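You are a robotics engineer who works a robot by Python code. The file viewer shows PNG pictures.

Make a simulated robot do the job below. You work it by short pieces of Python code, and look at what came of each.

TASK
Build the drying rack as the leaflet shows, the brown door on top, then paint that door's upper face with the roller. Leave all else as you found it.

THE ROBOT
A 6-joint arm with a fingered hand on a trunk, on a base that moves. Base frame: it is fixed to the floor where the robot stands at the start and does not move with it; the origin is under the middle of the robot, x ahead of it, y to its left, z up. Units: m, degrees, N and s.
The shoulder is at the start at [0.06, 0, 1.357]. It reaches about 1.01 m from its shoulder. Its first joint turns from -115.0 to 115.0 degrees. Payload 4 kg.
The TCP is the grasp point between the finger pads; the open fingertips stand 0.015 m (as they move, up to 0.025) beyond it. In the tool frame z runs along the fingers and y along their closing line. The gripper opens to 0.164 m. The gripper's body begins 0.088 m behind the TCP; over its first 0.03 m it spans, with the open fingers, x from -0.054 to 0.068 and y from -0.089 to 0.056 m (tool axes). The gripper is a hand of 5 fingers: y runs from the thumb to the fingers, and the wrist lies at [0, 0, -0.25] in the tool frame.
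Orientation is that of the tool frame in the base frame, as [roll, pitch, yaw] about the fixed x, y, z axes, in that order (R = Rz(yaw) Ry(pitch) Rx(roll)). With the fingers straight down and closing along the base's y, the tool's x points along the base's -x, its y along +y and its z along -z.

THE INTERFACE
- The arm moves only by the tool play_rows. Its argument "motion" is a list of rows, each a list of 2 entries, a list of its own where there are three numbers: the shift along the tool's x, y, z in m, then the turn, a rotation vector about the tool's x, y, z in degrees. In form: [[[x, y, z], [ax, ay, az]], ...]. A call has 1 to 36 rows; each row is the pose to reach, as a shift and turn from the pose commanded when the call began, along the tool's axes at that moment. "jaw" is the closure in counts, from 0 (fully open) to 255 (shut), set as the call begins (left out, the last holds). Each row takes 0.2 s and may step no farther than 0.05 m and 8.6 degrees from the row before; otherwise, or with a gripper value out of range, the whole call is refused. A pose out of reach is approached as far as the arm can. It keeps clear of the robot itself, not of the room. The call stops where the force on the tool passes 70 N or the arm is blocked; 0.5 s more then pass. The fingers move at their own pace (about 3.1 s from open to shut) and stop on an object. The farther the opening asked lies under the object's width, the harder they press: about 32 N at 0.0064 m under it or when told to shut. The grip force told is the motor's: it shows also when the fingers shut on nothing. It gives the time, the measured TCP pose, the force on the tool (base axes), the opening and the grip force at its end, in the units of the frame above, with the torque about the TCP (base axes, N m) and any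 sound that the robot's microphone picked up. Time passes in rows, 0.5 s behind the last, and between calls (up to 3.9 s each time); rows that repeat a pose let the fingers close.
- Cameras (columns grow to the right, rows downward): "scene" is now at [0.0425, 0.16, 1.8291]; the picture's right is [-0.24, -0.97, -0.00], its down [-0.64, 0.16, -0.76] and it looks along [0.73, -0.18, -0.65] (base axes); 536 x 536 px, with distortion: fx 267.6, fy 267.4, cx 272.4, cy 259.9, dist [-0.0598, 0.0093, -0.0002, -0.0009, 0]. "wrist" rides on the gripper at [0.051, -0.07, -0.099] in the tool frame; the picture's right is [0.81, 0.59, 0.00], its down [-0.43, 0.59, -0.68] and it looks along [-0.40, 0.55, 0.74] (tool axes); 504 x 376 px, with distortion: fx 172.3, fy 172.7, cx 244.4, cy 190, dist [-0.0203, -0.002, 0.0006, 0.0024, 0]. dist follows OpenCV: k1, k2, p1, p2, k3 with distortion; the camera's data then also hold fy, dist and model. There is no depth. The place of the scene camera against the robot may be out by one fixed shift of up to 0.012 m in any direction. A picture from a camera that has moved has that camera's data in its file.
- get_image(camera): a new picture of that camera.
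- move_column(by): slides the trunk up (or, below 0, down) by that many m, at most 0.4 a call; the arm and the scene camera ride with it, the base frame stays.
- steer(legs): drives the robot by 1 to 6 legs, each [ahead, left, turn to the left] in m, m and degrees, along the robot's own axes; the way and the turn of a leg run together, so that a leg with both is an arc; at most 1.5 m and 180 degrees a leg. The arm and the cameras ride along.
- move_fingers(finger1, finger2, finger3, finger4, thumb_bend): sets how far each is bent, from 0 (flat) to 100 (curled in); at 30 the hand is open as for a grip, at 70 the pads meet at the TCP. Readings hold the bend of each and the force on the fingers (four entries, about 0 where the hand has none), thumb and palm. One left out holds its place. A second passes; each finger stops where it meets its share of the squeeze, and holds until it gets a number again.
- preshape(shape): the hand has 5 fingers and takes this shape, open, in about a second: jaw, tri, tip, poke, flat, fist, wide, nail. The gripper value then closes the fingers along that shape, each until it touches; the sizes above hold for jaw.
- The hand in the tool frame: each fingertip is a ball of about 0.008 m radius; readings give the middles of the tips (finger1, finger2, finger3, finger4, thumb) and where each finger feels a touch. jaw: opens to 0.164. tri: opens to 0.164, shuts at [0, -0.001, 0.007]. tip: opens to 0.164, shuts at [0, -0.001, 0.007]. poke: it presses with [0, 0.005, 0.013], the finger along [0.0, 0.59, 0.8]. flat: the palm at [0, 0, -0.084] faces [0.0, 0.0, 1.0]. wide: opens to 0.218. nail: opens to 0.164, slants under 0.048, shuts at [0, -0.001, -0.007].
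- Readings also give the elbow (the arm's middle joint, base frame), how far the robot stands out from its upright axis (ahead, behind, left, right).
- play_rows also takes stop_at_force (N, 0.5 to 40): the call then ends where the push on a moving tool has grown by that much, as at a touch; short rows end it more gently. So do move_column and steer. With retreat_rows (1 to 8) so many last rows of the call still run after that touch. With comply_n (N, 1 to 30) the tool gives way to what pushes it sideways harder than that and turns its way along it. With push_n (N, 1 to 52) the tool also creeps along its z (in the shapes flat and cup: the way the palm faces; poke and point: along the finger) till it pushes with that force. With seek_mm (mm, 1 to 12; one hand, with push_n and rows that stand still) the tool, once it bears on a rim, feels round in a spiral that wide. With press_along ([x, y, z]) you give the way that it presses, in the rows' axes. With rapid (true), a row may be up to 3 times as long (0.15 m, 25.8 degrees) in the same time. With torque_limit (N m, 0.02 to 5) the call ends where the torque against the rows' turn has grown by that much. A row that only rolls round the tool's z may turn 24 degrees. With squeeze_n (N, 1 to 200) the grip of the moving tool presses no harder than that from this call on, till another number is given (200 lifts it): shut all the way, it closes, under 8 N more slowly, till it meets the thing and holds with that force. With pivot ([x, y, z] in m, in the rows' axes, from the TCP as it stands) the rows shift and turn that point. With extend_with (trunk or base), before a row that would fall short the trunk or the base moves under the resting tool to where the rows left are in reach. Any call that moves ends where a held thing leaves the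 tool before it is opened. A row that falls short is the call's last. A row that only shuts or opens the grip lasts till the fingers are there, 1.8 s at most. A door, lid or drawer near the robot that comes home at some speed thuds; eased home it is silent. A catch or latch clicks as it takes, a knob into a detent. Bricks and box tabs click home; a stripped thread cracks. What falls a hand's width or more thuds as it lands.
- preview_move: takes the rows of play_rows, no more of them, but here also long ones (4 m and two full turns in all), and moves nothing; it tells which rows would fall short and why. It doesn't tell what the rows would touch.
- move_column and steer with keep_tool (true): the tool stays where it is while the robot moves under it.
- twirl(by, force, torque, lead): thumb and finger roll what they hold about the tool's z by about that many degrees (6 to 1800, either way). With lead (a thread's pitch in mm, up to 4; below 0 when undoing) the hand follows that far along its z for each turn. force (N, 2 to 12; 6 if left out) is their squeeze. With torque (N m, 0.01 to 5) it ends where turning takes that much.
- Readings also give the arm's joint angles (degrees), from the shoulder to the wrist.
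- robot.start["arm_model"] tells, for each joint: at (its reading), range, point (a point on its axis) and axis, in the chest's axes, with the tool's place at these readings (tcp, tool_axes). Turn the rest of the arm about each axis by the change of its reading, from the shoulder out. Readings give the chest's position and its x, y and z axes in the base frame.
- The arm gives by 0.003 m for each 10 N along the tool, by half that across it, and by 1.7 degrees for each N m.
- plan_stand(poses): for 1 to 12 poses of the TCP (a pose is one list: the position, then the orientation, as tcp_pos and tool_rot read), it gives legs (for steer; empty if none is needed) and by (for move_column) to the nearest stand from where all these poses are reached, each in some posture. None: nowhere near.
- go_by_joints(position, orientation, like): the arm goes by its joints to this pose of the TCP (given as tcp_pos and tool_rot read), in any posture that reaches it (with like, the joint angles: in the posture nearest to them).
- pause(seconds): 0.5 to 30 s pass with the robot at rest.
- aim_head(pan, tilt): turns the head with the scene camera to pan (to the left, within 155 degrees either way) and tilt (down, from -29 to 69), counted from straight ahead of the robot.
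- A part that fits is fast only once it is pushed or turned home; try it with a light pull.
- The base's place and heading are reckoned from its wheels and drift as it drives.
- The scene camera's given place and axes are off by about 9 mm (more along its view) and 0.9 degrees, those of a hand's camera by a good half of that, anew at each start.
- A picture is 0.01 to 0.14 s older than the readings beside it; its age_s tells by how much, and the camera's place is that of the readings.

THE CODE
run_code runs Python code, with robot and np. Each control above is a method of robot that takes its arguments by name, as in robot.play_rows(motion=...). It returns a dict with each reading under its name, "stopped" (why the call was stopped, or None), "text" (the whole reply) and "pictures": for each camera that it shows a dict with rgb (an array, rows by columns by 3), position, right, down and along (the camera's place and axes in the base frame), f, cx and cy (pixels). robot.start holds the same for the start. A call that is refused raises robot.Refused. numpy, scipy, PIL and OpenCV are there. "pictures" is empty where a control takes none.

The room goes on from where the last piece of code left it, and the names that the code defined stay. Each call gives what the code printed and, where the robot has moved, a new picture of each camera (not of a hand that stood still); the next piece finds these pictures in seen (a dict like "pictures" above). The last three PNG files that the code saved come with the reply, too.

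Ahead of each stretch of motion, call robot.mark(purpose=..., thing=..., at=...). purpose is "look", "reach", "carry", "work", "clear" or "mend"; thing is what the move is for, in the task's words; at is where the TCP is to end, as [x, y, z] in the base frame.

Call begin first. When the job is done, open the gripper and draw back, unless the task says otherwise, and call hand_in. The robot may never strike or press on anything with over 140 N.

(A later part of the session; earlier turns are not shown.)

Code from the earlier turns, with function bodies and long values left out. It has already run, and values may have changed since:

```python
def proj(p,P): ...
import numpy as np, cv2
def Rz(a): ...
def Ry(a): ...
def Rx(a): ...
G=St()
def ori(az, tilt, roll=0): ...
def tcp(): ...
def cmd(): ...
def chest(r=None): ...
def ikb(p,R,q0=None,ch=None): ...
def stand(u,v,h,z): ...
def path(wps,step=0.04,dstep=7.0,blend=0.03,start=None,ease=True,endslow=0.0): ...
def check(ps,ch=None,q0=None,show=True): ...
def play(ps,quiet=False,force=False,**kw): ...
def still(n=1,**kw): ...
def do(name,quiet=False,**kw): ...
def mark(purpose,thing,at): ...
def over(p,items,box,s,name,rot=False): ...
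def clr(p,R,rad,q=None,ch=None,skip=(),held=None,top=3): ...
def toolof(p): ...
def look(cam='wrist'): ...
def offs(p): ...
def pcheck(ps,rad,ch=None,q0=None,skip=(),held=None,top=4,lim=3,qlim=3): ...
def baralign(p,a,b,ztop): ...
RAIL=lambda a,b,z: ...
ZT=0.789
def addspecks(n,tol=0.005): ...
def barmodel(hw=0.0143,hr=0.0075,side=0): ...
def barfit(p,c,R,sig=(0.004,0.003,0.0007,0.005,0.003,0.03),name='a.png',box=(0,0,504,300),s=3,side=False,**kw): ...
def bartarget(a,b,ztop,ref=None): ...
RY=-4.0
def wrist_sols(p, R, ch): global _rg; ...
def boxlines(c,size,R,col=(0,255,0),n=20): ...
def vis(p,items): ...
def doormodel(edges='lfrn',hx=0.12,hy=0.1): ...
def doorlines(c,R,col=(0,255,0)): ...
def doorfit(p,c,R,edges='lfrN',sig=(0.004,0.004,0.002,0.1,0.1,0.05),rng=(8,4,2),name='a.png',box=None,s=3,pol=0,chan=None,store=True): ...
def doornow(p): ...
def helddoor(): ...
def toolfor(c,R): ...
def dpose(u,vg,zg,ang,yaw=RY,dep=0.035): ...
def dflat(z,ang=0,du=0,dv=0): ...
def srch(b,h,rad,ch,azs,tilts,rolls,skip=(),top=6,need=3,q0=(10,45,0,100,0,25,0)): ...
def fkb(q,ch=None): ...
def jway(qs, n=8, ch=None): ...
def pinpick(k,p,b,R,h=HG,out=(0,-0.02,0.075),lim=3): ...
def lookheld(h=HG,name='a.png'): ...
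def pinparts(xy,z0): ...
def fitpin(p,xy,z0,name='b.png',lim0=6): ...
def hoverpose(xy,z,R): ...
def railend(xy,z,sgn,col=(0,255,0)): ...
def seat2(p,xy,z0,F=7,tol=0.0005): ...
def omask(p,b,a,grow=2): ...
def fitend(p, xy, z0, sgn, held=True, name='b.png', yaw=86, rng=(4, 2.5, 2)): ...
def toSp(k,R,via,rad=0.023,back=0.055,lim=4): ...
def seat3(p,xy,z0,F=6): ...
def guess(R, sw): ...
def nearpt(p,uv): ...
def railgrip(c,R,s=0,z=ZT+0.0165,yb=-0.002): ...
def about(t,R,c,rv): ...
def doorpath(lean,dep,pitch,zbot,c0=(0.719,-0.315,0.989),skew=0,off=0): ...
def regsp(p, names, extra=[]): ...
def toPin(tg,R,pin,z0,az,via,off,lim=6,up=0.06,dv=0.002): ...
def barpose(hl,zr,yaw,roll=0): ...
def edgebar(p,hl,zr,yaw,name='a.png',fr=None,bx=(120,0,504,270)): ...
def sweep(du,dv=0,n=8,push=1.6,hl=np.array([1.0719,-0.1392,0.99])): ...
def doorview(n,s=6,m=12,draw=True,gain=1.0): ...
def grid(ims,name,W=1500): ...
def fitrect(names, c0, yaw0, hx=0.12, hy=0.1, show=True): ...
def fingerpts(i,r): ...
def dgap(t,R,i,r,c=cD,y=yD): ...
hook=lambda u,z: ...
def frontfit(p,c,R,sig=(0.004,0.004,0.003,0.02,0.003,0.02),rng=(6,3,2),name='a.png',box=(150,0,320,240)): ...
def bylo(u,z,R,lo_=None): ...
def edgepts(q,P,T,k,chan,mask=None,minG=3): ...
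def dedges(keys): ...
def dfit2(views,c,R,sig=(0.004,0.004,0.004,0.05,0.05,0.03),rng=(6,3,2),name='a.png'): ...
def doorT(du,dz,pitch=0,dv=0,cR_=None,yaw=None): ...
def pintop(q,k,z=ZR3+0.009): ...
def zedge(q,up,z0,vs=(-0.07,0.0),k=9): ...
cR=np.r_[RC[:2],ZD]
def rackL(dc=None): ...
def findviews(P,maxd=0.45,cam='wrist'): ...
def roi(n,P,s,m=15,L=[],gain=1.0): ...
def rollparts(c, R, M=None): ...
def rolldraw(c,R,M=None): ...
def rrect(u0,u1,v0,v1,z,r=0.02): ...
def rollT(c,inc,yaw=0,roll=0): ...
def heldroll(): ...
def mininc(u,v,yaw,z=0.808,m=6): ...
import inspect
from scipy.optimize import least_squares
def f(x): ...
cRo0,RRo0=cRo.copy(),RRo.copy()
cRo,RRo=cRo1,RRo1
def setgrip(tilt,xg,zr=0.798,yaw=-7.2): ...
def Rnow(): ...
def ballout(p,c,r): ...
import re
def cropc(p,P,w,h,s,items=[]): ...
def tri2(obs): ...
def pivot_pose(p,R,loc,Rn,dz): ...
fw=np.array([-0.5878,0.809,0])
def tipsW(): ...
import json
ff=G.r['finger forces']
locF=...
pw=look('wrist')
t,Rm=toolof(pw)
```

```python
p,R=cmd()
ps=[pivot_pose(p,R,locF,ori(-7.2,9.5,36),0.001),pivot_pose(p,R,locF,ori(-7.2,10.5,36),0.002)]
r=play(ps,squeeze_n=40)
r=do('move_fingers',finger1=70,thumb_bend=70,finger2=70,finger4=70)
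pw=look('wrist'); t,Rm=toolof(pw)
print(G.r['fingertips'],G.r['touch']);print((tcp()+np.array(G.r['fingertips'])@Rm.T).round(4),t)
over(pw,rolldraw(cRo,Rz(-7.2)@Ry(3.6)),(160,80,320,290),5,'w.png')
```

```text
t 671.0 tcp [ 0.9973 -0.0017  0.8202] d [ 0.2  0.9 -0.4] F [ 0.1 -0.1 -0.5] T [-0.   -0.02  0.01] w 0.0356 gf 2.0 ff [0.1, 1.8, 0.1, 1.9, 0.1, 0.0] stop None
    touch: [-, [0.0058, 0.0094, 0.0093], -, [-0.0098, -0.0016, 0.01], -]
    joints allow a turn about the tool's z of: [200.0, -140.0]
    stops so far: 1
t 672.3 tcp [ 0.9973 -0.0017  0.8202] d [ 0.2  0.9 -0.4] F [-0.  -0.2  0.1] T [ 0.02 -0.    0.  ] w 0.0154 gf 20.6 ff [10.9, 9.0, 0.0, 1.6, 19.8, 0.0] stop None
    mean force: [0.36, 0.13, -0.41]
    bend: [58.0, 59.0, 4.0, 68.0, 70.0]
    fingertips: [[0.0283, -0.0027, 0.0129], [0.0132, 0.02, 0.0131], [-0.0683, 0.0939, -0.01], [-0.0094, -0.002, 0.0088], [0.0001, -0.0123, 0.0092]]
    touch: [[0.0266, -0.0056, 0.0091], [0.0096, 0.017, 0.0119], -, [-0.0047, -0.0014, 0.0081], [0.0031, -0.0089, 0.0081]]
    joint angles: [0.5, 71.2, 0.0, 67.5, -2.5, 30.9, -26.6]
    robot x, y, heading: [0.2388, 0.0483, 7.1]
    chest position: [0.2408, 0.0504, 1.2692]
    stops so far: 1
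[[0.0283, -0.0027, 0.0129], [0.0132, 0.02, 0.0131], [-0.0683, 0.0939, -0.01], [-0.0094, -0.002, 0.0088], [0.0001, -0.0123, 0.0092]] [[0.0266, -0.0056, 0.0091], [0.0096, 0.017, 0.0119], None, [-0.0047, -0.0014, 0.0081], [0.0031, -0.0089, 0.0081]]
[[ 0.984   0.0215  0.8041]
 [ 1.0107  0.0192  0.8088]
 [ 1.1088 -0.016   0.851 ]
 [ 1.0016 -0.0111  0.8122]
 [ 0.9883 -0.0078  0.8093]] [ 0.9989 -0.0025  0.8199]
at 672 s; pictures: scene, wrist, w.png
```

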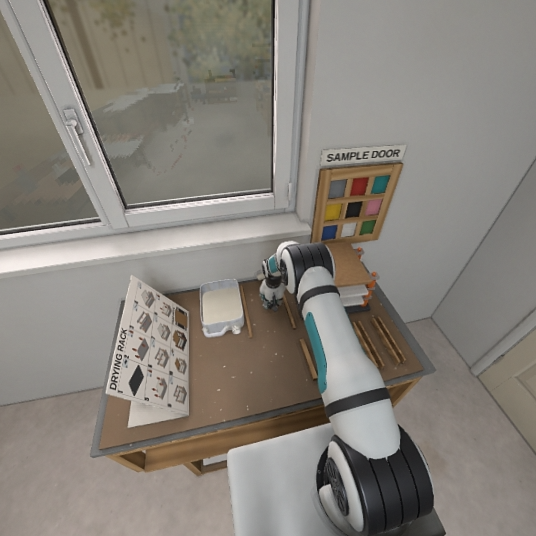

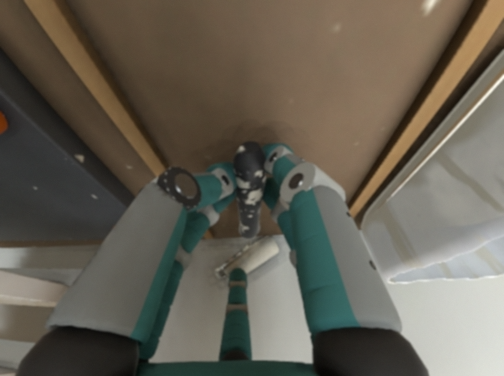

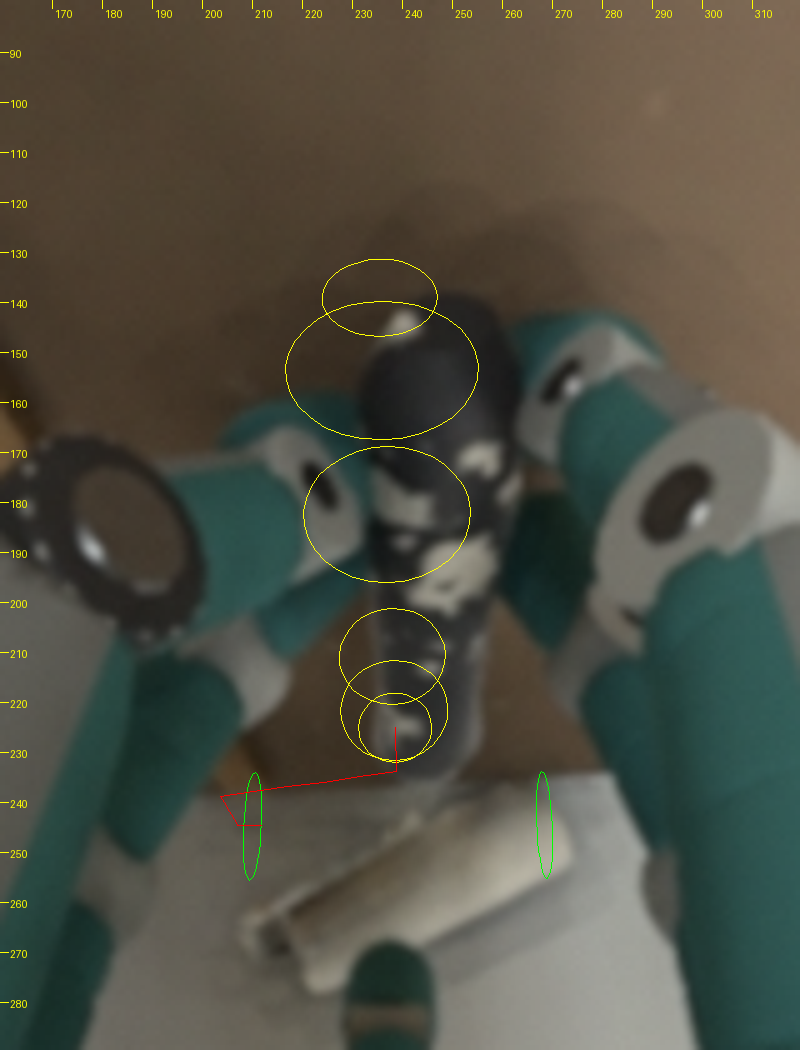

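```python
over(pw,[],(195,130,295,290),7,'w2.png')
from scipy.spatial.transform import Rotation as Rot
def silh(p,c,R,x0,x1,r,ax):
    pass
def fitroll(p,obs,c0,R0,prior=None):
    def pose(x): return c0+x[:3],Rot.from_rotvec(np.radians(x[3:])).as_matrix()@R0
    def f(x):
        c,R=pose(x); res=[]
        for P,uv,w in obs: res+=list((proj(p,(c+R@np.array(P,float))[None])[0]-uv)*w)
        if prior: res+=list(prior(c,R))
        return np.array(res)
    s=least_squares(f,np.zeros(6),x_scale=[.001]*3+[1]*3); c,R=pose(s.x); return c,R,s.fun
def prior_t(p,tips,idx=(0,1,3,4),rr=0.0172,w=700):
    def pr(c,R):
        L=(tips[list(idx)]-c)@R
        return (np.hypot(L[:,1],L[:,2])-rr)*w
    return pr
tips=t+np.array(G.r['fingertips'])@Rm.T
obs=[([0,-0.0425,0],(220.5,269.5),1),([0,0.0425,0],(268,243.5),1),([-0.183,0,0],(247.5,158),np.array([1,.4])),([-0.085,0,0],(245,226),np.array([1,.5]))]
c,Rr,fun=fitroll(pw,obs,cRo,Rz(-7.2)@Ry(2)@Rx(-30),prior_t(pw,tips))
def ypr(R): return Rot.from_matrix(R).as_euler('ZYX',degrees=True).round(1)
print(c,ypr(Rr),fun.round(1)); print(((tips-c)@Rr).round(4))
over(pw,rolldraw(c,Rr),(195,130,295,290),7,'w.png')
```

```text
[ 1.1559 -0.013   0.8173] [ -6.6  -1.4 -27.7] [-2.3  0.6  1.7 -1.6 -0.   0.5  0.8  1.8 -0.4 -1.2 -0.4 -1.3]
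[[-0.1734  0.0165 -0.0017]
 [-0.1464  0.0153  0.0023]
 [-0.0439 -0.024   0.0263]
 [-0.1519 -0.0139 -0.0091]
 [-0.1656 -0.0111 -0.0105]]
at 672 s; pictures: w2.png, w.png
```

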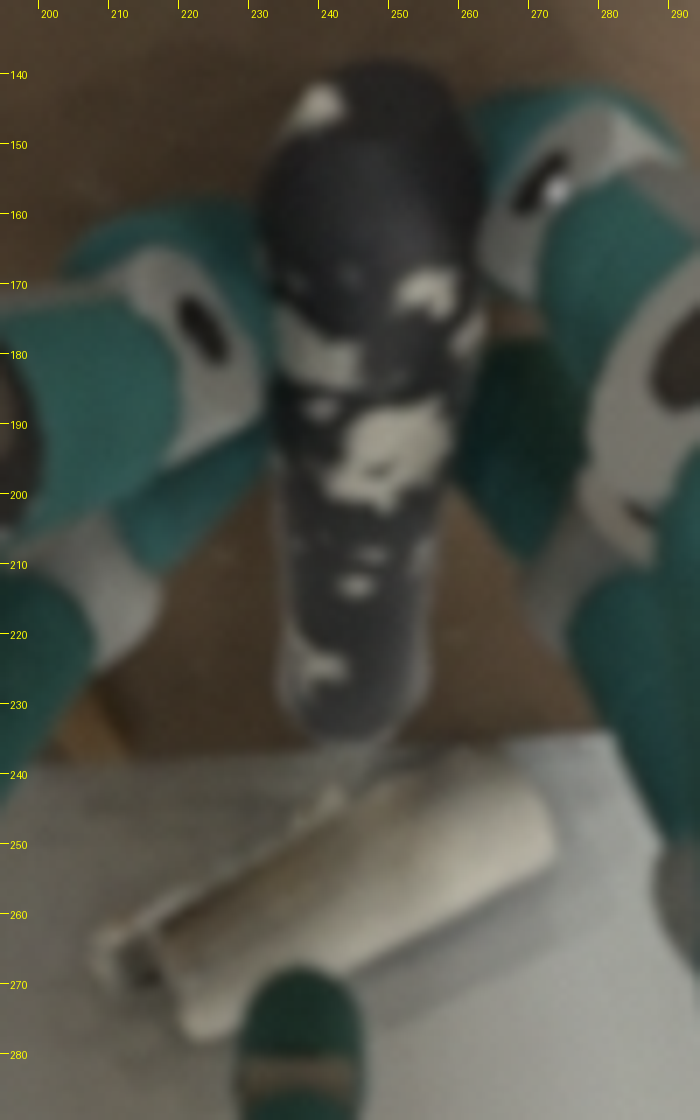

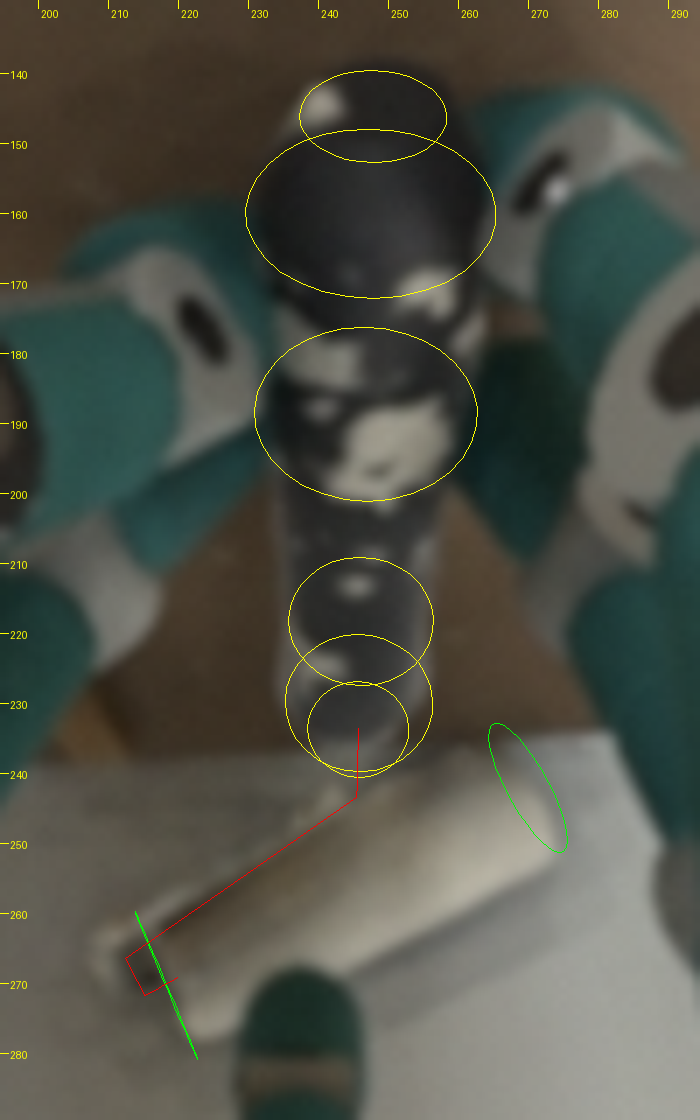

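```python
prev=None
for e in G.log:
    m=re.search(r'shape: (\w+)',e); f_=re.search(r'fingertips: (.*)',e); b=re.search(r'bend: (.*)',e); ff=re.search(r'finger forces: (.*)',e); tt=re.search(r't: (.*)',e)
    if m and f_ and b and ff and m.group(1) in('jaw','tri'):
        FF=json.loads(ff.group(1)); on=FF[4]>4
        if on and not prev: print(tt.group(1),m.group(1),b.group(1),FF,(np.array(json.loads(f_.group(1)))*1000).round(0).astype(int).tolist())
        prev=on
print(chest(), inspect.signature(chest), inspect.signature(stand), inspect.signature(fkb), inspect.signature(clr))
print(ori(0,0,0),ori(0,0,90))
print(robot.start['arm_model'])
```

```text
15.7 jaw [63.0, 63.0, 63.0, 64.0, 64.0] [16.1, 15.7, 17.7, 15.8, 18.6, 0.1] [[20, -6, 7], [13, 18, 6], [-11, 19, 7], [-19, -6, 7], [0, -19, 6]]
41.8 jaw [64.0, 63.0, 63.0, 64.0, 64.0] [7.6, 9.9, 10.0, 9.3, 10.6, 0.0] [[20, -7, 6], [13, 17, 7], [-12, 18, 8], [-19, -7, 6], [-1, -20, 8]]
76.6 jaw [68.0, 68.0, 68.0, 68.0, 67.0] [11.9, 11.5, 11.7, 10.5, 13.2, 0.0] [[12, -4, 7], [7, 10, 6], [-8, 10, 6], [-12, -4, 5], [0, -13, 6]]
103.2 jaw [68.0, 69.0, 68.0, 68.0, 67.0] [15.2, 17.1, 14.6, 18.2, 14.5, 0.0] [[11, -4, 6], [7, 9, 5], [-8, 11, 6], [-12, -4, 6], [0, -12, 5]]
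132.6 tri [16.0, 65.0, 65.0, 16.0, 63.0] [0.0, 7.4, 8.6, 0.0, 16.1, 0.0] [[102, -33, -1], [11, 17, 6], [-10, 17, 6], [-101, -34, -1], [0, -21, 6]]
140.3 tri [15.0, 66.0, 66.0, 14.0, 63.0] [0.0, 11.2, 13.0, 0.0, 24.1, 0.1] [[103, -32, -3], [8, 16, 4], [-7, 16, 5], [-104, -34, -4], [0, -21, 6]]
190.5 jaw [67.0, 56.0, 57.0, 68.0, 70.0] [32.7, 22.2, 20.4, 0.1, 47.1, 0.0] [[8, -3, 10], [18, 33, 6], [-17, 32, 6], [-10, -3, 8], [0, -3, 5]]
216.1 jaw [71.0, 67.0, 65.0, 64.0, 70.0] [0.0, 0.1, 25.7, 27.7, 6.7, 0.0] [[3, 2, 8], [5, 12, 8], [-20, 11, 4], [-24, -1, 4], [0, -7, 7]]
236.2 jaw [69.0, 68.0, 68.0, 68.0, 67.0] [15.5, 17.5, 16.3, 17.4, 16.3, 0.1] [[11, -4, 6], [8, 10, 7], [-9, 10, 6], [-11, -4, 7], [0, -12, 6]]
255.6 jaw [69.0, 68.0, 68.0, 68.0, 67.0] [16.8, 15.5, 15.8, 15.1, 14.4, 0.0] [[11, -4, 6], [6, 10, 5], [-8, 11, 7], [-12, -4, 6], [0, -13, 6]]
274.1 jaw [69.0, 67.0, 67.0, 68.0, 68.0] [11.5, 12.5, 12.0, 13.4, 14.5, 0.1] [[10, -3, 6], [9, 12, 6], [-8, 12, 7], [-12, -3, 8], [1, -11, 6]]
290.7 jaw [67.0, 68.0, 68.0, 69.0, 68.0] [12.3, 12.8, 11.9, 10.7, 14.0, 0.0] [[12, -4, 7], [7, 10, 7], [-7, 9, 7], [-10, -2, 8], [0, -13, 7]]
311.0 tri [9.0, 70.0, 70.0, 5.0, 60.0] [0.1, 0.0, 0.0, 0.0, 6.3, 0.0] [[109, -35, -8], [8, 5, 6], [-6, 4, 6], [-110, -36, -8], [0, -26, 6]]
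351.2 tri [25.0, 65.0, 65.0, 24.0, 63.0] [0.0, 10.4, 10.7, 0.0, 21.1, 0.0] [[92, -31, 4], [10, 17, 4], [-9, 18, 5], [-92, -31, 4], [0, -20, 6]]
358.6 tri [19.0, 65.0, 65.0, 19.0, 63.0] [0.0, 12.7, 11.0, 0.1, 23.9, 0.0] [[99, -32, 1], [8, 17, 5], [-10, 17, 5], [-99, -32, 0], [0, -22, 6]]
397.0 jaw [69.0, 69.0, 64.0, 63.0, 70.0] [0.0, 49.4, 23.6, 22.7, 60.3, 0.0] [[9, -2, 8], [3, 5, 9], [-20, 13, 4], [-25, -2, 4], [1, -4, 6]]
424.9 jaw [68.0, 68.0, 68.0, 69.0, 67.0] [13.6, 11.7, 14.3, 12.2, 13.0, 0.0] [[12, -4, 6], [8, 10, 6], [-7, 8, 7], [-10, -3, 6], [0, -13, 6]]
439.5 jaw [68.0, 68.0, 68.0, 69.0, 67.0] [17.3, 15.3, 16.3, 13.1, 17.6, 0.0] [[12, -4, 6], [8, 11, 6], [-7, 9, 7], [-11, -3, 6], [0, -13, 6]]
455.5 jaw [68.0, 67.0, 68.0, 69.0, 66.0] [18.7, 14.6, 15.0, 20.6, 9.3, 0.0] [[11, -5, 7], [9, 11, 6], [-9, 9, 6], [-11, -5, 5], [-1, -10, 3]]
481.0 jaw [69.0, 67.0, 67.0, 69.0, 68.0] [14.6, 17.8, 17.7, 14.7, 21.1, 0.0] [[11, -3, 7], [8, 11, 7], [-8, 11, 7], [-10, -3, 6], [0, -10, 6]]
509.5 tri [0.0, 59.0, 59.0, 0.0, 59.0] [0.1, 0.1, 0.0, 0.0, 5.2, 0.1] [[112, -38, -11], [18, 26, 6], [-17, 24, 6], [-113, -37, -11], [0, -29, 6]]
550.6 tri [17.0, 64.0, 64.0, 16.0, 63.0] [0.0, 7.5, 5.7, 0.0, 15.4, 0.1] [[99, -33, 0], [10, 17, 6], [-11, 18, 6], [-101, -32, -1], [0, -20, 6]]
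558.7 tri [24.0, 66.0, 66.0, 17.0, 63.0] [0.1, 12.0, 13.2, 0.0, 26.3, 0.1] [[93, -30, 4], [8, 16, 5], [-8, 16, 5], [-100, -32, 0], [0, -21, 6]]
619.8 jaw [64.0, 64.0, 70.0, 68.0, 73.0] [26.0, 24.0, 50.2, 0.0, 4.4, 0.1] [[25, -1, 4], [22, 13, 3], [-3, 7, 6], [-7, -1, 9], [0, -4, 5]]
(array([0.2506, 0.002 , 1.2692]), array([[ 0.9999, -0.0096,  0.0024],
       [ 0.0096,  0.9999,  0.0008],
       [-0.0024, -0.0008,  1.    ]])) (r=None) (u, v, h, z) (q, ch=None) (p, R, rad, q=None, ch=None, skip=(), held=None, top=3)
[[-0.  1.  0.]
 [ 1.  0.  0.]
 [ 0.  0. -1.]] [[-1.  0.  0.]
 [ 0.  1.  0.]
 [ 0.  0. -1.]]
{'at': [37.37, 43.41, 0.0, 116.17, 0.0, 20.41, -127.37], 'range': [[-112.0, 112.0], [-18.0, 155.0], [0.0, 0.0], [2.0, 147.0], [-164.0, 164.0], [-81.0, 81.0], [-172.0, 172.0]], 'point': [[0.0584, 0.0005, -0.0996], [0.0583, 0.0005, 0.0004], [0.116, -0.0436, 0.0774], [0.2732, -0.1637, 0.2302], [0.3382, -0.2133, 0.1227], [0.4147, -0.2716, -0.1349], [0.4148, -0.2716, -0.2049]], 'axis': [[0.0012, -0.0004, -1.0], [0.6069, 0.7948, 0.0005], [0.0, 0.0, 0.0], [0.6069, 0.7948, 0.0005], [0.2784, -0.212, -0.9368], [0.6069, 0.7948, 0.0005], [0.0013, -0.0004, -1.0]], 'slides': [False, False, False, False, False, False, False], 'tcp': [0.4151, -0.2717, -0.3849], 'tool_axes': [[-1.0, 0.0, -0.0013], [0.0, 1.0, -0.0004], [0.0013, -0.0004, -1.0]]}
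at 672 s; pictures: none, as the robot has not moved
```

```python
def setgripJ(tilt,xg,roll=90,yaw=-7.2,zr=0.798,side=0.0078,c=None,Rr=None):
    c=cRo if c is None else c; Rr=RRo if Rr is None else Rr
    R=ori(yaw,tilt,roll); hx=c+Rr@[xg,0,0]
    g=np.array([hx[0],hx[1],zr+0.03*np.sin(np.radians(max(tilt,0)))])-R@[0,side,0.0065]
    G.rc=R.T@(c-g); G.rR=R.T@Rr; return g,R
def doorP(a,b,dz=0.015): return cR+Rz(RY)@[a,b,0]+[0,0,dz]
def ik1(t_,R_,ch,q0=None):
    return ikb(t_,R_,q0,ch)
g,R=setgripJ(2.5,-0.125); print(g,G.rc)
q_now=np.array(G.r['joint angles']); print(ik1(g,R,chest(),q_now))
g,R=setgripJ(2.5,-0.125,roll=-90); print(ik1(g,R,chest(),q_now))
print(stand(0.248,0,0.45,1.269))
```

```text
[ 1.0218 -0.0126  0.8058] [-0.125   0.0078  0.0073]
(array([  1.7071,  84.1438,   0.    ,  42.5339,  -0.2532,  50.7638, -83.7975]), np.float64(3.72672146966273e-05))
(array([ 0.4507, 84.6732,  0.    , 41.4609, -0.3228, 51.3124, 97.4993]), np.float64(5.093502945711029e-05))
(array([0.248, 0.   , 1.269]), array([[ 1.    , -0.0079,  0.    ],
       [ 0.0079,  1.    ,  0.    ],
       [ 0.    ,  0.    ,  1.    ]]))
at 672 s; pictures: none, as the robot has not moved
```

```python
g,R=setgripJ(2.5,-0.125)
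def qs(c,inc,yaw,ch):
    t_,R_=rollT(c,inc,yaw)
    best=None
    for q0 in ([0,70,0,60,0,40,-80],[20,60,0,70,-30,50,-100],[-10,70,0,60,50,50,-30]):
        q,e=ikb(t_,R_,np.array(q0,float),ch)
        if best is None or e<best[1]-1e-4: best=(q,e)
    q,e=best
    return f'{int(q[3])}/{int(q[5])}/{int(q[6])}' if e<1e-3 else 'X%d'%(e*1000)
for v in (0,-0.08,-0.16,-0.26):
  for z in (1.27,1.36,1.45):
    ch=stand(0.248,v,0,z)
    print(v,z,'door',[qs(doorP(a,b),5,RY,ch) for a,b in ((0.118,-0.06),(0.118,0.06),(-0.118,-0.06),(-0.118,0.06))],
      'tray',[qs(c,inc,yw,ch) for c,inc,yw in (((1.0,0.16,0.808),35,-90),((1.0,0.19,0.808),45,-90),((0.97,0.17,0.808),40,-70))], 'rest',qs(cRo0,-1.8,0.8,ch))
```

```text
0 1.27 door ['X8878', '44/74/-102', '98/49/-118', '109/45/-107'] tray ['50/54/-16', '50/58/-24', '53/66/-34'] rest 42/50/-91
0 1.36 door ['X6643', '42/68/-102', '97/40/-118', '108/35/-107'] tray ['34/54/-16', '33/58/-23', '39/66/-34'] rest X2828
0 1.45 door ['X17615', '32/66/-102', '93/34/-117', '103/28/-106'] tray ['X17945', 'X20062', 'X12853'] rest X35944
-0.08 1.27 door ['42/75/-105', '53/70/-96', '107/46/-111', '114/43/-99'] tray ['41/54/-8', '42/56/-17', '46/65/-27'] rest 40/51/-84
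-0.08 1.36 door ['39/69/-105', '52/63/-96', '106/36/-111', '113/33/-99'] tray ['X1564', 'X1227', '26/67/-25'] rest X5361
-0.08 1.45 door ['28/68/-105', '44/60/-96', '101/29/-110', '108/25/-98'] tray ['X31260', 'X31828', 'X24561'] rest X38422
-0.16 1.27 door ['53/70/-99', '58/68/-90', '113/43/-103', '117/42/-90'] tray ['X333', '22/58/-4', '29/67/-17'] rest 32/55/-78
-0.16 1.36 door ['51/63/-99', '56/61/-90', '112/33/-103', '115/32/-90'] tray ['X21494', 'X19653', 'X13733'] rest X14507
-0.16 1.45 door ['44/60/-99', '49/57/-90', '108/25/-102', '111/23/-90'] tray ['X51236', 'X50351', 'X42618'] rest X47373
-0.26 1.27 door ['60/67/-92', '58/68/-82', '118/42/-92', '116/42/-79'] tray ['X34187', 'X29665', 'X24523'] rest X10827
-0.26 1.36 door ['59/60/-92', '56/61/-82', '117/31/-92', '115/32/-79'] tray ['X55437', 'X52055', 'X45206'] rest X34830
-0.26 1.45 door ['52/56/-91', '50/57/-82', '112/22/-92', '110/23/-80'] tray ['X85245', 'X82863', 'X73844'] rest X67296
at 672 s; pictures: none, as the robot has not moved
```

```python
def prior2(c,R):
    a=prior_t(pw,tips,w=400)(c,R)
    e=c+R@[0,0.0425,0]; low=e[2]-0.015*np.sqrt(1-R[2,1]**2)
    return np.r_[a,(low-(ZT-0.001))*300]
obs=[([0,-0.0425,0],(220,270.3),1),([0,0.0425,0],(267.5,243.5),1),([-0.183,0,0],(247.5,159),np.array([1,.4])),([-0.085,0,0],(245,226),np.array([1,.5]))]
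c,Rr,fun=fitroll(pw,obs,c,Rr,prior2); print(c,ypr(Rr),fun.round(1))
G.rc=Rm.T@(c-t); G.rR=Rm.T@Rr
off=offs(pw)
tl=np.array(G.r['fingertips'])
t1,R1=rollT((1.152,0.0,0.8165),-1.5,-4,-19); t2,R2=rollT((1.140,0.012,0.8105),-1.5,-1,-10)
for t_,R_ in ((t,Rm),(t1,R1),(t2,R2)): print(t_,(t_+tl@R_.T)[:,2].round(4))
ps=path([(t1+off,R1),(t2+off,R2)],step=0.007,dstep=4,blend=0.003)
Q=pcheck(ps,[0.03,0.025,0.115,0.012,0.012],lim=-5)
```

```text
[ 1.167  -0.0147  0.8156] [ -6.8  -5.2 -28.3] [-1.   0.3  0.7  0.  -0.7 -0.3  0.4  0.9 -1.  -0.3  1.1  0.2 -1.7]
[ 0.9989 -0.0025  0.8199] [0.8038 0.8085 0.8507 0.812  0.8091]
[0.9839 0.001  0.8302] [0.8189 0.8219 0.8532 0.8206 0.8189]
[0.9721 0.0015 0.8223] [0.8148 0.8179 0.8444 0.8117 0.8103]
n 8 maxerr 0.0 qmin [  1.  70.   0.  67.  -0.  31. -65.] qmax [  8.  72.   0.  69.  31.  39. -29.] end [  8.  72.   0.  68.  31.  39. -65.] dq 6
  clear [(13.6, 'table', 'tip0', 0), (14.9, 'railN3', 'wrist', 7), (18.7, 'NL3', 'wrist', 7), (22.6, 'table2', 'tip0', 0)]
at 672 s; pictures: none, as the robot has not moved
```

```python
def prior3(c,R):
    a=prior2(c,R)
    ax=[]
    for x,zt in ((-0.175,0.0082),(-0.155,0.0092)):
        ax.append(((Rm.T@(c+R@[x,0,0]-t))[2]-zt)*800)
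    return np.r_[a*0.5,ax]
c,Rr,fun=fitroll(pw,obs,np.array([1.16,-0.014,0.818]),Rz(-7)@Ry(-2)@Rx(-28),prior3); print(c,ypr(Rr),fun.round(1))
G.rc=Rm.T@(c-t); G.rR=Rm.T@Rr
t1,R1=rollT((1.152,0.0,0.818),-3.2,-4,-22); t2,R2=rollT((1.140,0.014,0.8135),-3.8,-1,-16)
for t_,R_ in ((t,Rm),(t1,R1),(t2,R2)): print(t_,(t_+tl@R_.T)[:,2].round(4))
ps=path([(t1+off,R1),(t2+off,R2)],step=0.007,dstep=4,blend=0.003)
Q=pcheck(ps,[0.03,0.025,0.115,0.012,0.012],lim=-5)
```

```text
[ 1.159  -0.0139  0.8171] [ -6.8  -2.5 -28.5] [-1.7  0.5  1.4 -1.1 -0.1  0.1  0.5  1.6 -0.5 -0.5 -0.1 -0.5 -0.6 -0.4  1. ]
[ 0.9989 -0.0025  0.8199] [0.8038 0.8085 0.8507 0.812  0.8091]
[0.9915 0.0025 0.8179] [0.8042 0.8093 0.8498 0.8091 0.8063]
[0.9796 0.0072 0.8108] [0.7994 0.8048 0.8432 0.8013 0.7985]
n 6 maxerr 0.0 qmin [  1.  70.   0.  68.  -0.  28. -62.] qmax [  5.  71.   0.  72.  28.  30. -29.] end [  5.  70.   0.  72.  28.  29. -62.] dq 9
  clear [(3.6, 'table', 'tip4', 5), (12.6, 'table2', 'tip4', 5), (29.3, 'stripR', 'mid3', 5), (32.0, 'railN3', 'wrist', 5)]
at 672 s; pictures: none, as the robot has not moved
```

```python
mark('mend','roller',t2)
t2=t2+[0,0,0.001]
ps=path([(t1+off,R1),(t2+off,R2)],step=0.007,dstep=4,blend=0.003)
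r=play(ps,stop_at_force=5)
r=do('move_fingers',finger1=49,thumb_bend=49,finger2=49,finger4=49)
pw=look('wrist'); t,Rm=toolof(pw)
print((tcp()+np.array(G.r['fingertips'])@Rm.T).round(4),t)
over(pw,[],(160,90,330,290),5,'w.png')
```

```text
t 674.2 tcp [0.9781 0.0078 0.8112] d [ 0.2  0.8 -1.3] F [ 0.8 -0.5 -0.2] T [ 0.06 -0.04  0.  ] w 0.0 gf 0.1 ff [0.0, 0.1, 0.0, 0.0, 0.3, 0.0] stop None
    touch: [-, -, -, -, [0.0047, -0.0118, -0.0175]]
    joints allow a turn about the tool's z of: [230.0, -110.0]
    stops so far: 1
t 675.6 tcp [0.9785 0.0061 0.8142] d [ 0.6 -0.9  1.7] F [-0.   0.8  3. ] T [-0.05  0.08  0.  ] w 0.0362 gf 1.2 ff [0.0, 0.0, 0.0, 0.1, 3.3, 0.1] stop None
    mean force: [0.28, 0.11, 0.29]
    bend: [53.0, 54.0, 4.0, 55.0, 47.0]
    fingertips: [[0.0384, -0.0126, 0.006], [0.0236, 0.0335, 0.0069], [-0.0683, 0.0939, -0.01], [-0.0353, -0.0122, 0.0083], [0.0005, -0.0451, 0.0014]]
    touch: [-, -, -, -, [-0.005, -0.0466, 0.0113]]
    joint angles: [4.9, 70.0, 0.0, 73.0, 27.6, 28.7, -61.8]
    robot x, y, heading: [0.2388, 0.0483, 7.1]
    chest position: [0.2406, 0.0501, 1.2692]
    stops so far: 1
[[ 0.9479  0.0322  0.8071]
 [ 0.9933  0.0447  0.8185]
 [ 1.0901 -0.0023  0.8465]
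 [ 0.9904 -0.0277  0.8008]
 [ 0.9425 -0.0171  0.8001]] [0.9781 0.0067 0.814 ]
at 676 s; pictures: scene, wrist, w.png
```

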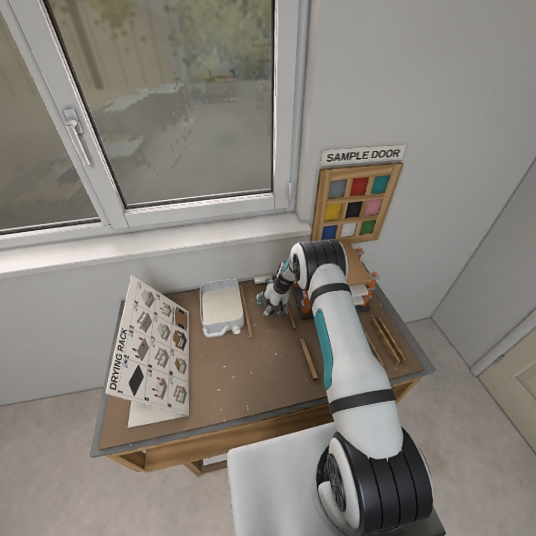

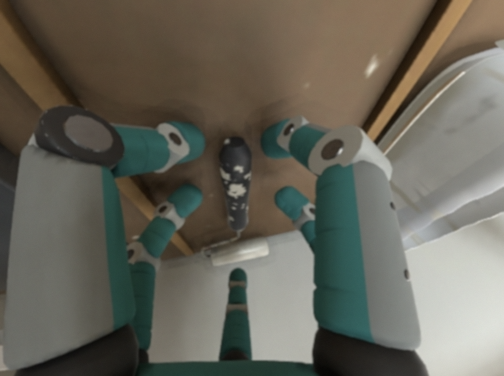

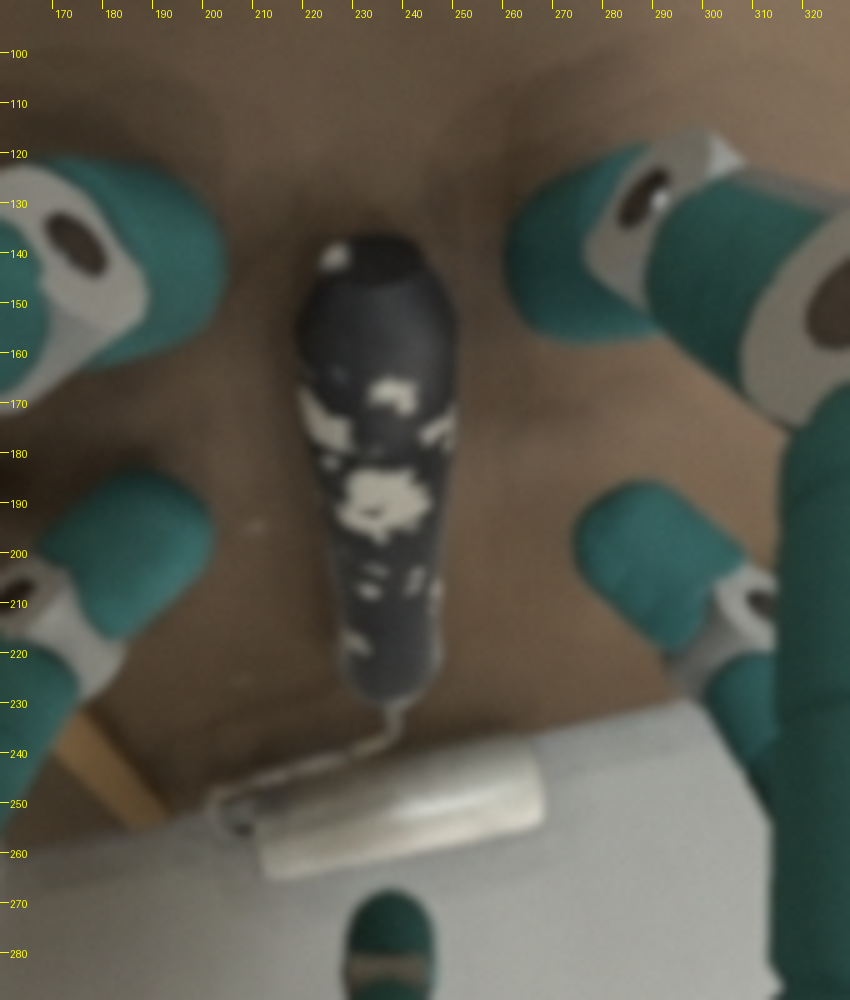

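```python
def fitflat(p,eR,eL,hb,hf,x0):
    def f(x):
        c=np.array([x[0],x[1],0.804]); R=Rz(x[2])@Ry(-1.8)
        uv=proj(p,c+np.array([[0,-0.0425,0],[0,0.0425,0],[-0.183,0,0],[-0.085,0,0]])@R.T)
        return np.r_[uv[0]-eR,uv[1]-eL,(uv[2]-hb)*[1,.5],(uv[3]-hf)*[1,.5]]
    s=least_squares(f,x0); print(s.x,s.fun.round(1))
    return np.array([s.x[0],s.x[1],0.804]),Rz(s.x[2])@Ry(-1.8),s.x[2]
cRo,RRo,yRo=fitflat(pw,(211,255.5),(267.5,245.5),(235,155),(237.6,221),[1.14,0.01,0])
over(pw,rolldraw(cRo,RRo),(160,90,330,290),5,'w.png')
gJ,RJ=setgripJ(2.5,-0.133,yaw=yRo); print(gJ,G.rc)
az=np.radians([-18,54,126,198,270]); 
def tipsJ(r): return np.c_[r*np.cos(az),r*np.sin(az),np.full(5,0.0065)]
print((gJ+tipsJ(0.05)@RJ.T).round(4)); print(((gJ+tipsJ(0.05)@RJ.T-cRo)@RRo).round(4))
```

```text
[ 1.1405  0.0077 -0.6284] [ 0.2 -0.4 -1.4 -2.7  0.   0.6  0.5  1.1]
[1.0072 0.0014 0.8058] [-0.133   0.0078  0.0076]
[[ 0.9598 -0.0136  0.7972]
 [ 0.9786  0.0421  0.798 ]
 [ 1.0373  0.0415  0.8006]
 [ 1.0548 -0.0146  0.8014]
 [ 1.0069 -0.0486  0.7993]]
[[-0.1806 -0.0233 -0.0011]
 [-0.1624  0.0327 -0.0009]
 [-0.1036  0.0327 -0.0002]
 [-0.0855 -0.0233  0.0001]
 [-0.133  -0.0578 -0.0005]]
at 676 s; pictures: w.png
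```

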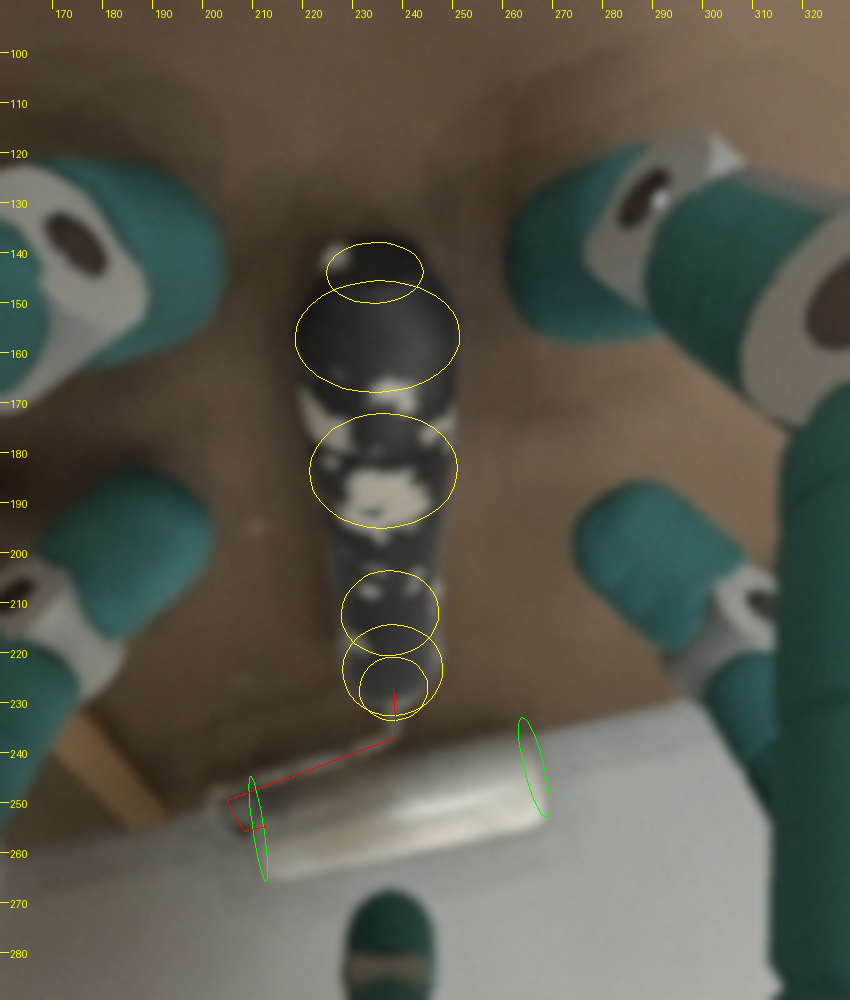

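```python
seq=[re.search(r'shape: (\w+)',e).group(1) for e in G.log if re.search(r'shape: (\w+)',e)]
print([s for i,s in enumerate(seq) if i==0 or s!=seq[i-1]][-5:])
assert [s for s in seq if s!='fingers'][-1]=='jaw'
gJ,RJ=setgripJ(2.0,-0.133,yaw=yRo,zr=0.7982,side=0.0088); print(gJ,G.rc)
off=offs(pw); p,R=cmd()
hv=gJ+off+[0,0,0.03]
ps=path([(p+[0,0,0.028],R),((p+hv)/2+[0,0,0.018],ori(yRo,5,62)),(hv,RJ)],step=0.012,dstep=5,blend=0.01)
Q=pcheck(ps,[0.045,0.045,0.1,0.045,0.045],lim=-5)
mark('mend','roller',gJ)
r=play(ps,jaw=140,squeeze_n=200)
pw=look('wrist'); t,Rm=toolof(pw)
print(G.r['shape'],G.r['bend'],G.r['fingertips']);print((tcp()+np.array(G.r['fingertips'])@Rm.T).round(4),t)
over(pw,rolldraw(cRo,RRo),(90,90,330,290),4,'w.png')
```

```text
['jaw', 'tri', 'fingers', 'jaw', 'fingers']
[1.0073 0.0004 0.8057] [-0.133   0.0088  0.0064]
n 17 maxerr 0.0 qmin [  1.  67.   0.  52.   0.  29. -90.] qmax [  5.  77.   0.  74.  28.  49. -59.] end [  1.  77.   0.  52.   0.  49. -90.] dq 5
  clear [(-1.5, 'table', 'tip4', 0), (7.5, 'table2', 'tip4', 0), (9.8, 'stripR', 'tip3', 0), (20.1, 'railN2', 'cam', 16)]
t 679.5 tcp [ 1.0073 -0.      0.8355] d [ 0.2 -0.8  1.2] F [-0.1 -0.1 -0.5] T [-0.01  0.    0.02] w 0.0748 gf 0.1 ff [0.0, 0.1, 0.0, 0.1, 0.0, 0.0] stop None
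    joints allow a turn about the tool's z of: [260.0, -80.0]
    stops so far: 1
jaw [52.0, 52.0, 52.0, 52.0, 52.0] [[0.0422, -0.014, 0.0061], [0.0275, 0.0365, 0.0068], [-0.0265, 0.0362, 0.0067], [-0.043, -0.0143, 0.0077], [0.0002, -0.0442, 0.0065]]
[[ 0.9651 -0.0134  0.828 ]
 [ 0.9806  0.0368  0.8276]
 [ 1.0346  0.0357  0.8295]
 [ 1.0503 -0.0151  0.8294]
 [ 1.0066 -0.0443  0.8292]] [1.0085 0.0006 0.8353]
at 680 s; pictures: scene, wrist, w.png
```

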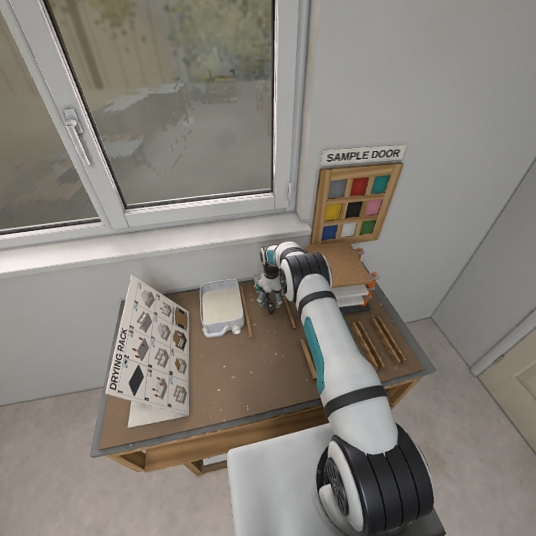

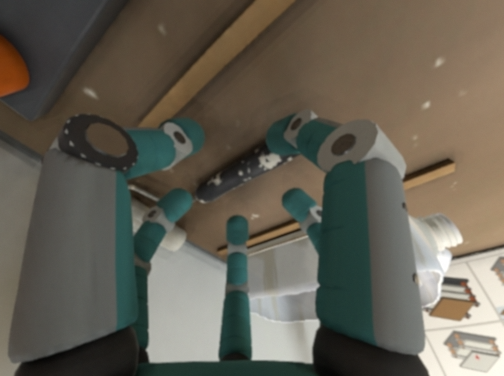

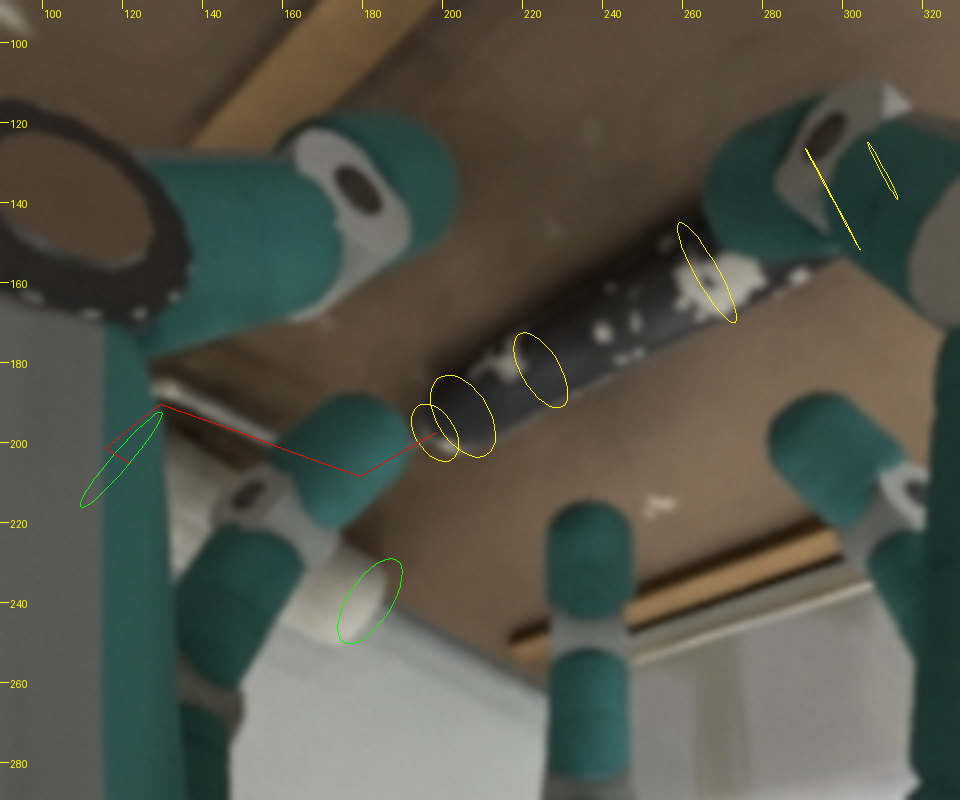

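```python
p,R=cmd()
tg=np.array([p[0],p[1]+0.0005,0.8050])
mark('reach','roller',gJ)
ps=[(tg+[0,0,dz],RJ) for dz in (0.022,0.014,0.008,0.004,0.0015,0)]
r=play(ps,stop_at_force=3)
pw=look('wrist'); t,Rm=toolof(pw)
print((tcp()+np.array(G.r['fingertips'])@Rm.T).round(4),t)
over(pw,rolldraw(cRo,RRo),(90,90,340,290),4,'w.png')
```

```text
t 681.3 tcp [1.0082 0.0024 0.8055] d [1.1 1.1 0.5] F [-0.8  0.3  3.3] T [0.04 0.08 0.03] w 0.0749 gf 0.0 ff [0.9, 1.6, 0.0, 0.0, 0.1, 0.0] stop None
    touch: [[0.044, -0.0099, 0.0152], [0.0306, 0.0343, 0.0155], -, -, -]
    joints allow a turn about the tool's z of: [260.0, -80.0]
    stops so far: 1
[[ 0.966  -0.011   0.798 ]
 [ 0.9815  0.0393  0.7977]
 [ 1.0355  0.0381  0.7996]
 [ 1.0511 -0.0127  0.7993]
 [ 1.0074 -0.0418  0.7991]] [ 1.0082 -0.0002  0.8047]
at 681 s; pictures: scene, wrist, w.png
```

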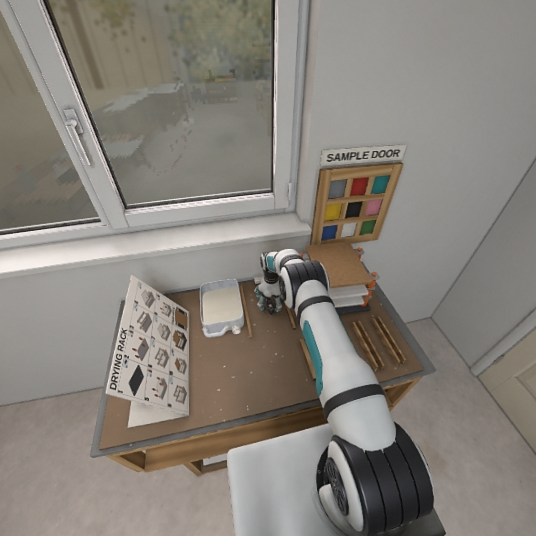

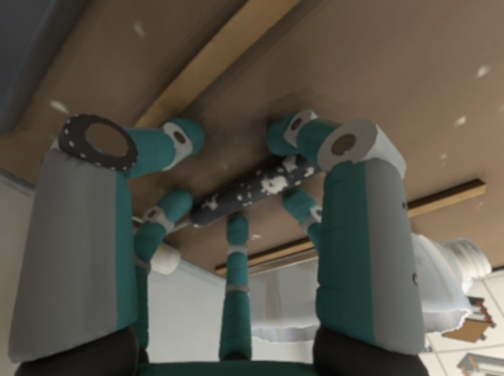

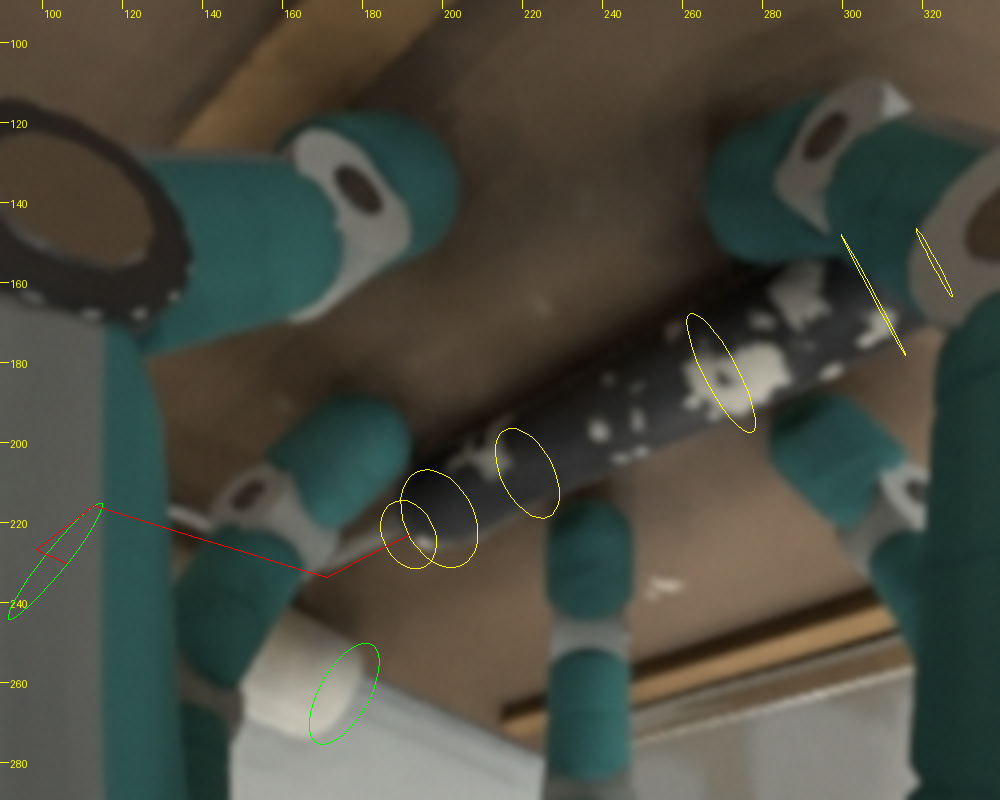

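```python
p,R=cmd()
r=play([(p+[0,0,0.0007],R)]*5,jaw=255,squeeze_n=32)
pw=look('wrist'); t,Rm=toolof(pw)
print(G.r['bend'],G.r['fingertips']);print((tcp()+np.array(G.r['fingertips'])@Rm.T).round(4),t)
over(pw,rolldraw(cRo,RRo),(90,90,340,290),4,'w.png')
```

```text
t 685.4 tcp [1.0097 0.0002 0.8088] d [ 2.6 -1.1  3.1] F [ 0.  -3.1  5.8] T [-0.11 -0.17 -0.05] w 0.0093 gf 32.0 ff [0.1, 26.1, 26.0, 0.1, 0.0, 0.0] stop None
    mean force: [-1.47, -2.13, 7.7]
    touch: [-, [0.0101, 0.0204, 0.0054], [-0.0109, 0.0201, 0.0041], -, -]
    joints allow a turn about the tool's z of: [260.0, -80.0]
    stops so far: 1
[68.0, 62.0, 62.0, 66.0, 70.0] [[0.0087, -0.0044, 0.008], [0.0095, 0.0247, 0.0043], [-0.0112, 0.0249, 0.0047], [-0.0073, -0.0034, 0.0114], [0.0011, -0.0044, 0.0048]]
[[ 1.0013 -0.0041  0.8005]
 [ 1.0009  0.025   0.804 ]
 [ 1.0216  0.0248  0.8044]
 [ 1.0174 -0.0034  0.7977]
 [ 1.0087 -0.0042  0.804 ]] [1.0096 0.0005 0.808 ]
at 685 s; pictures: scene, wrist, w.png
```

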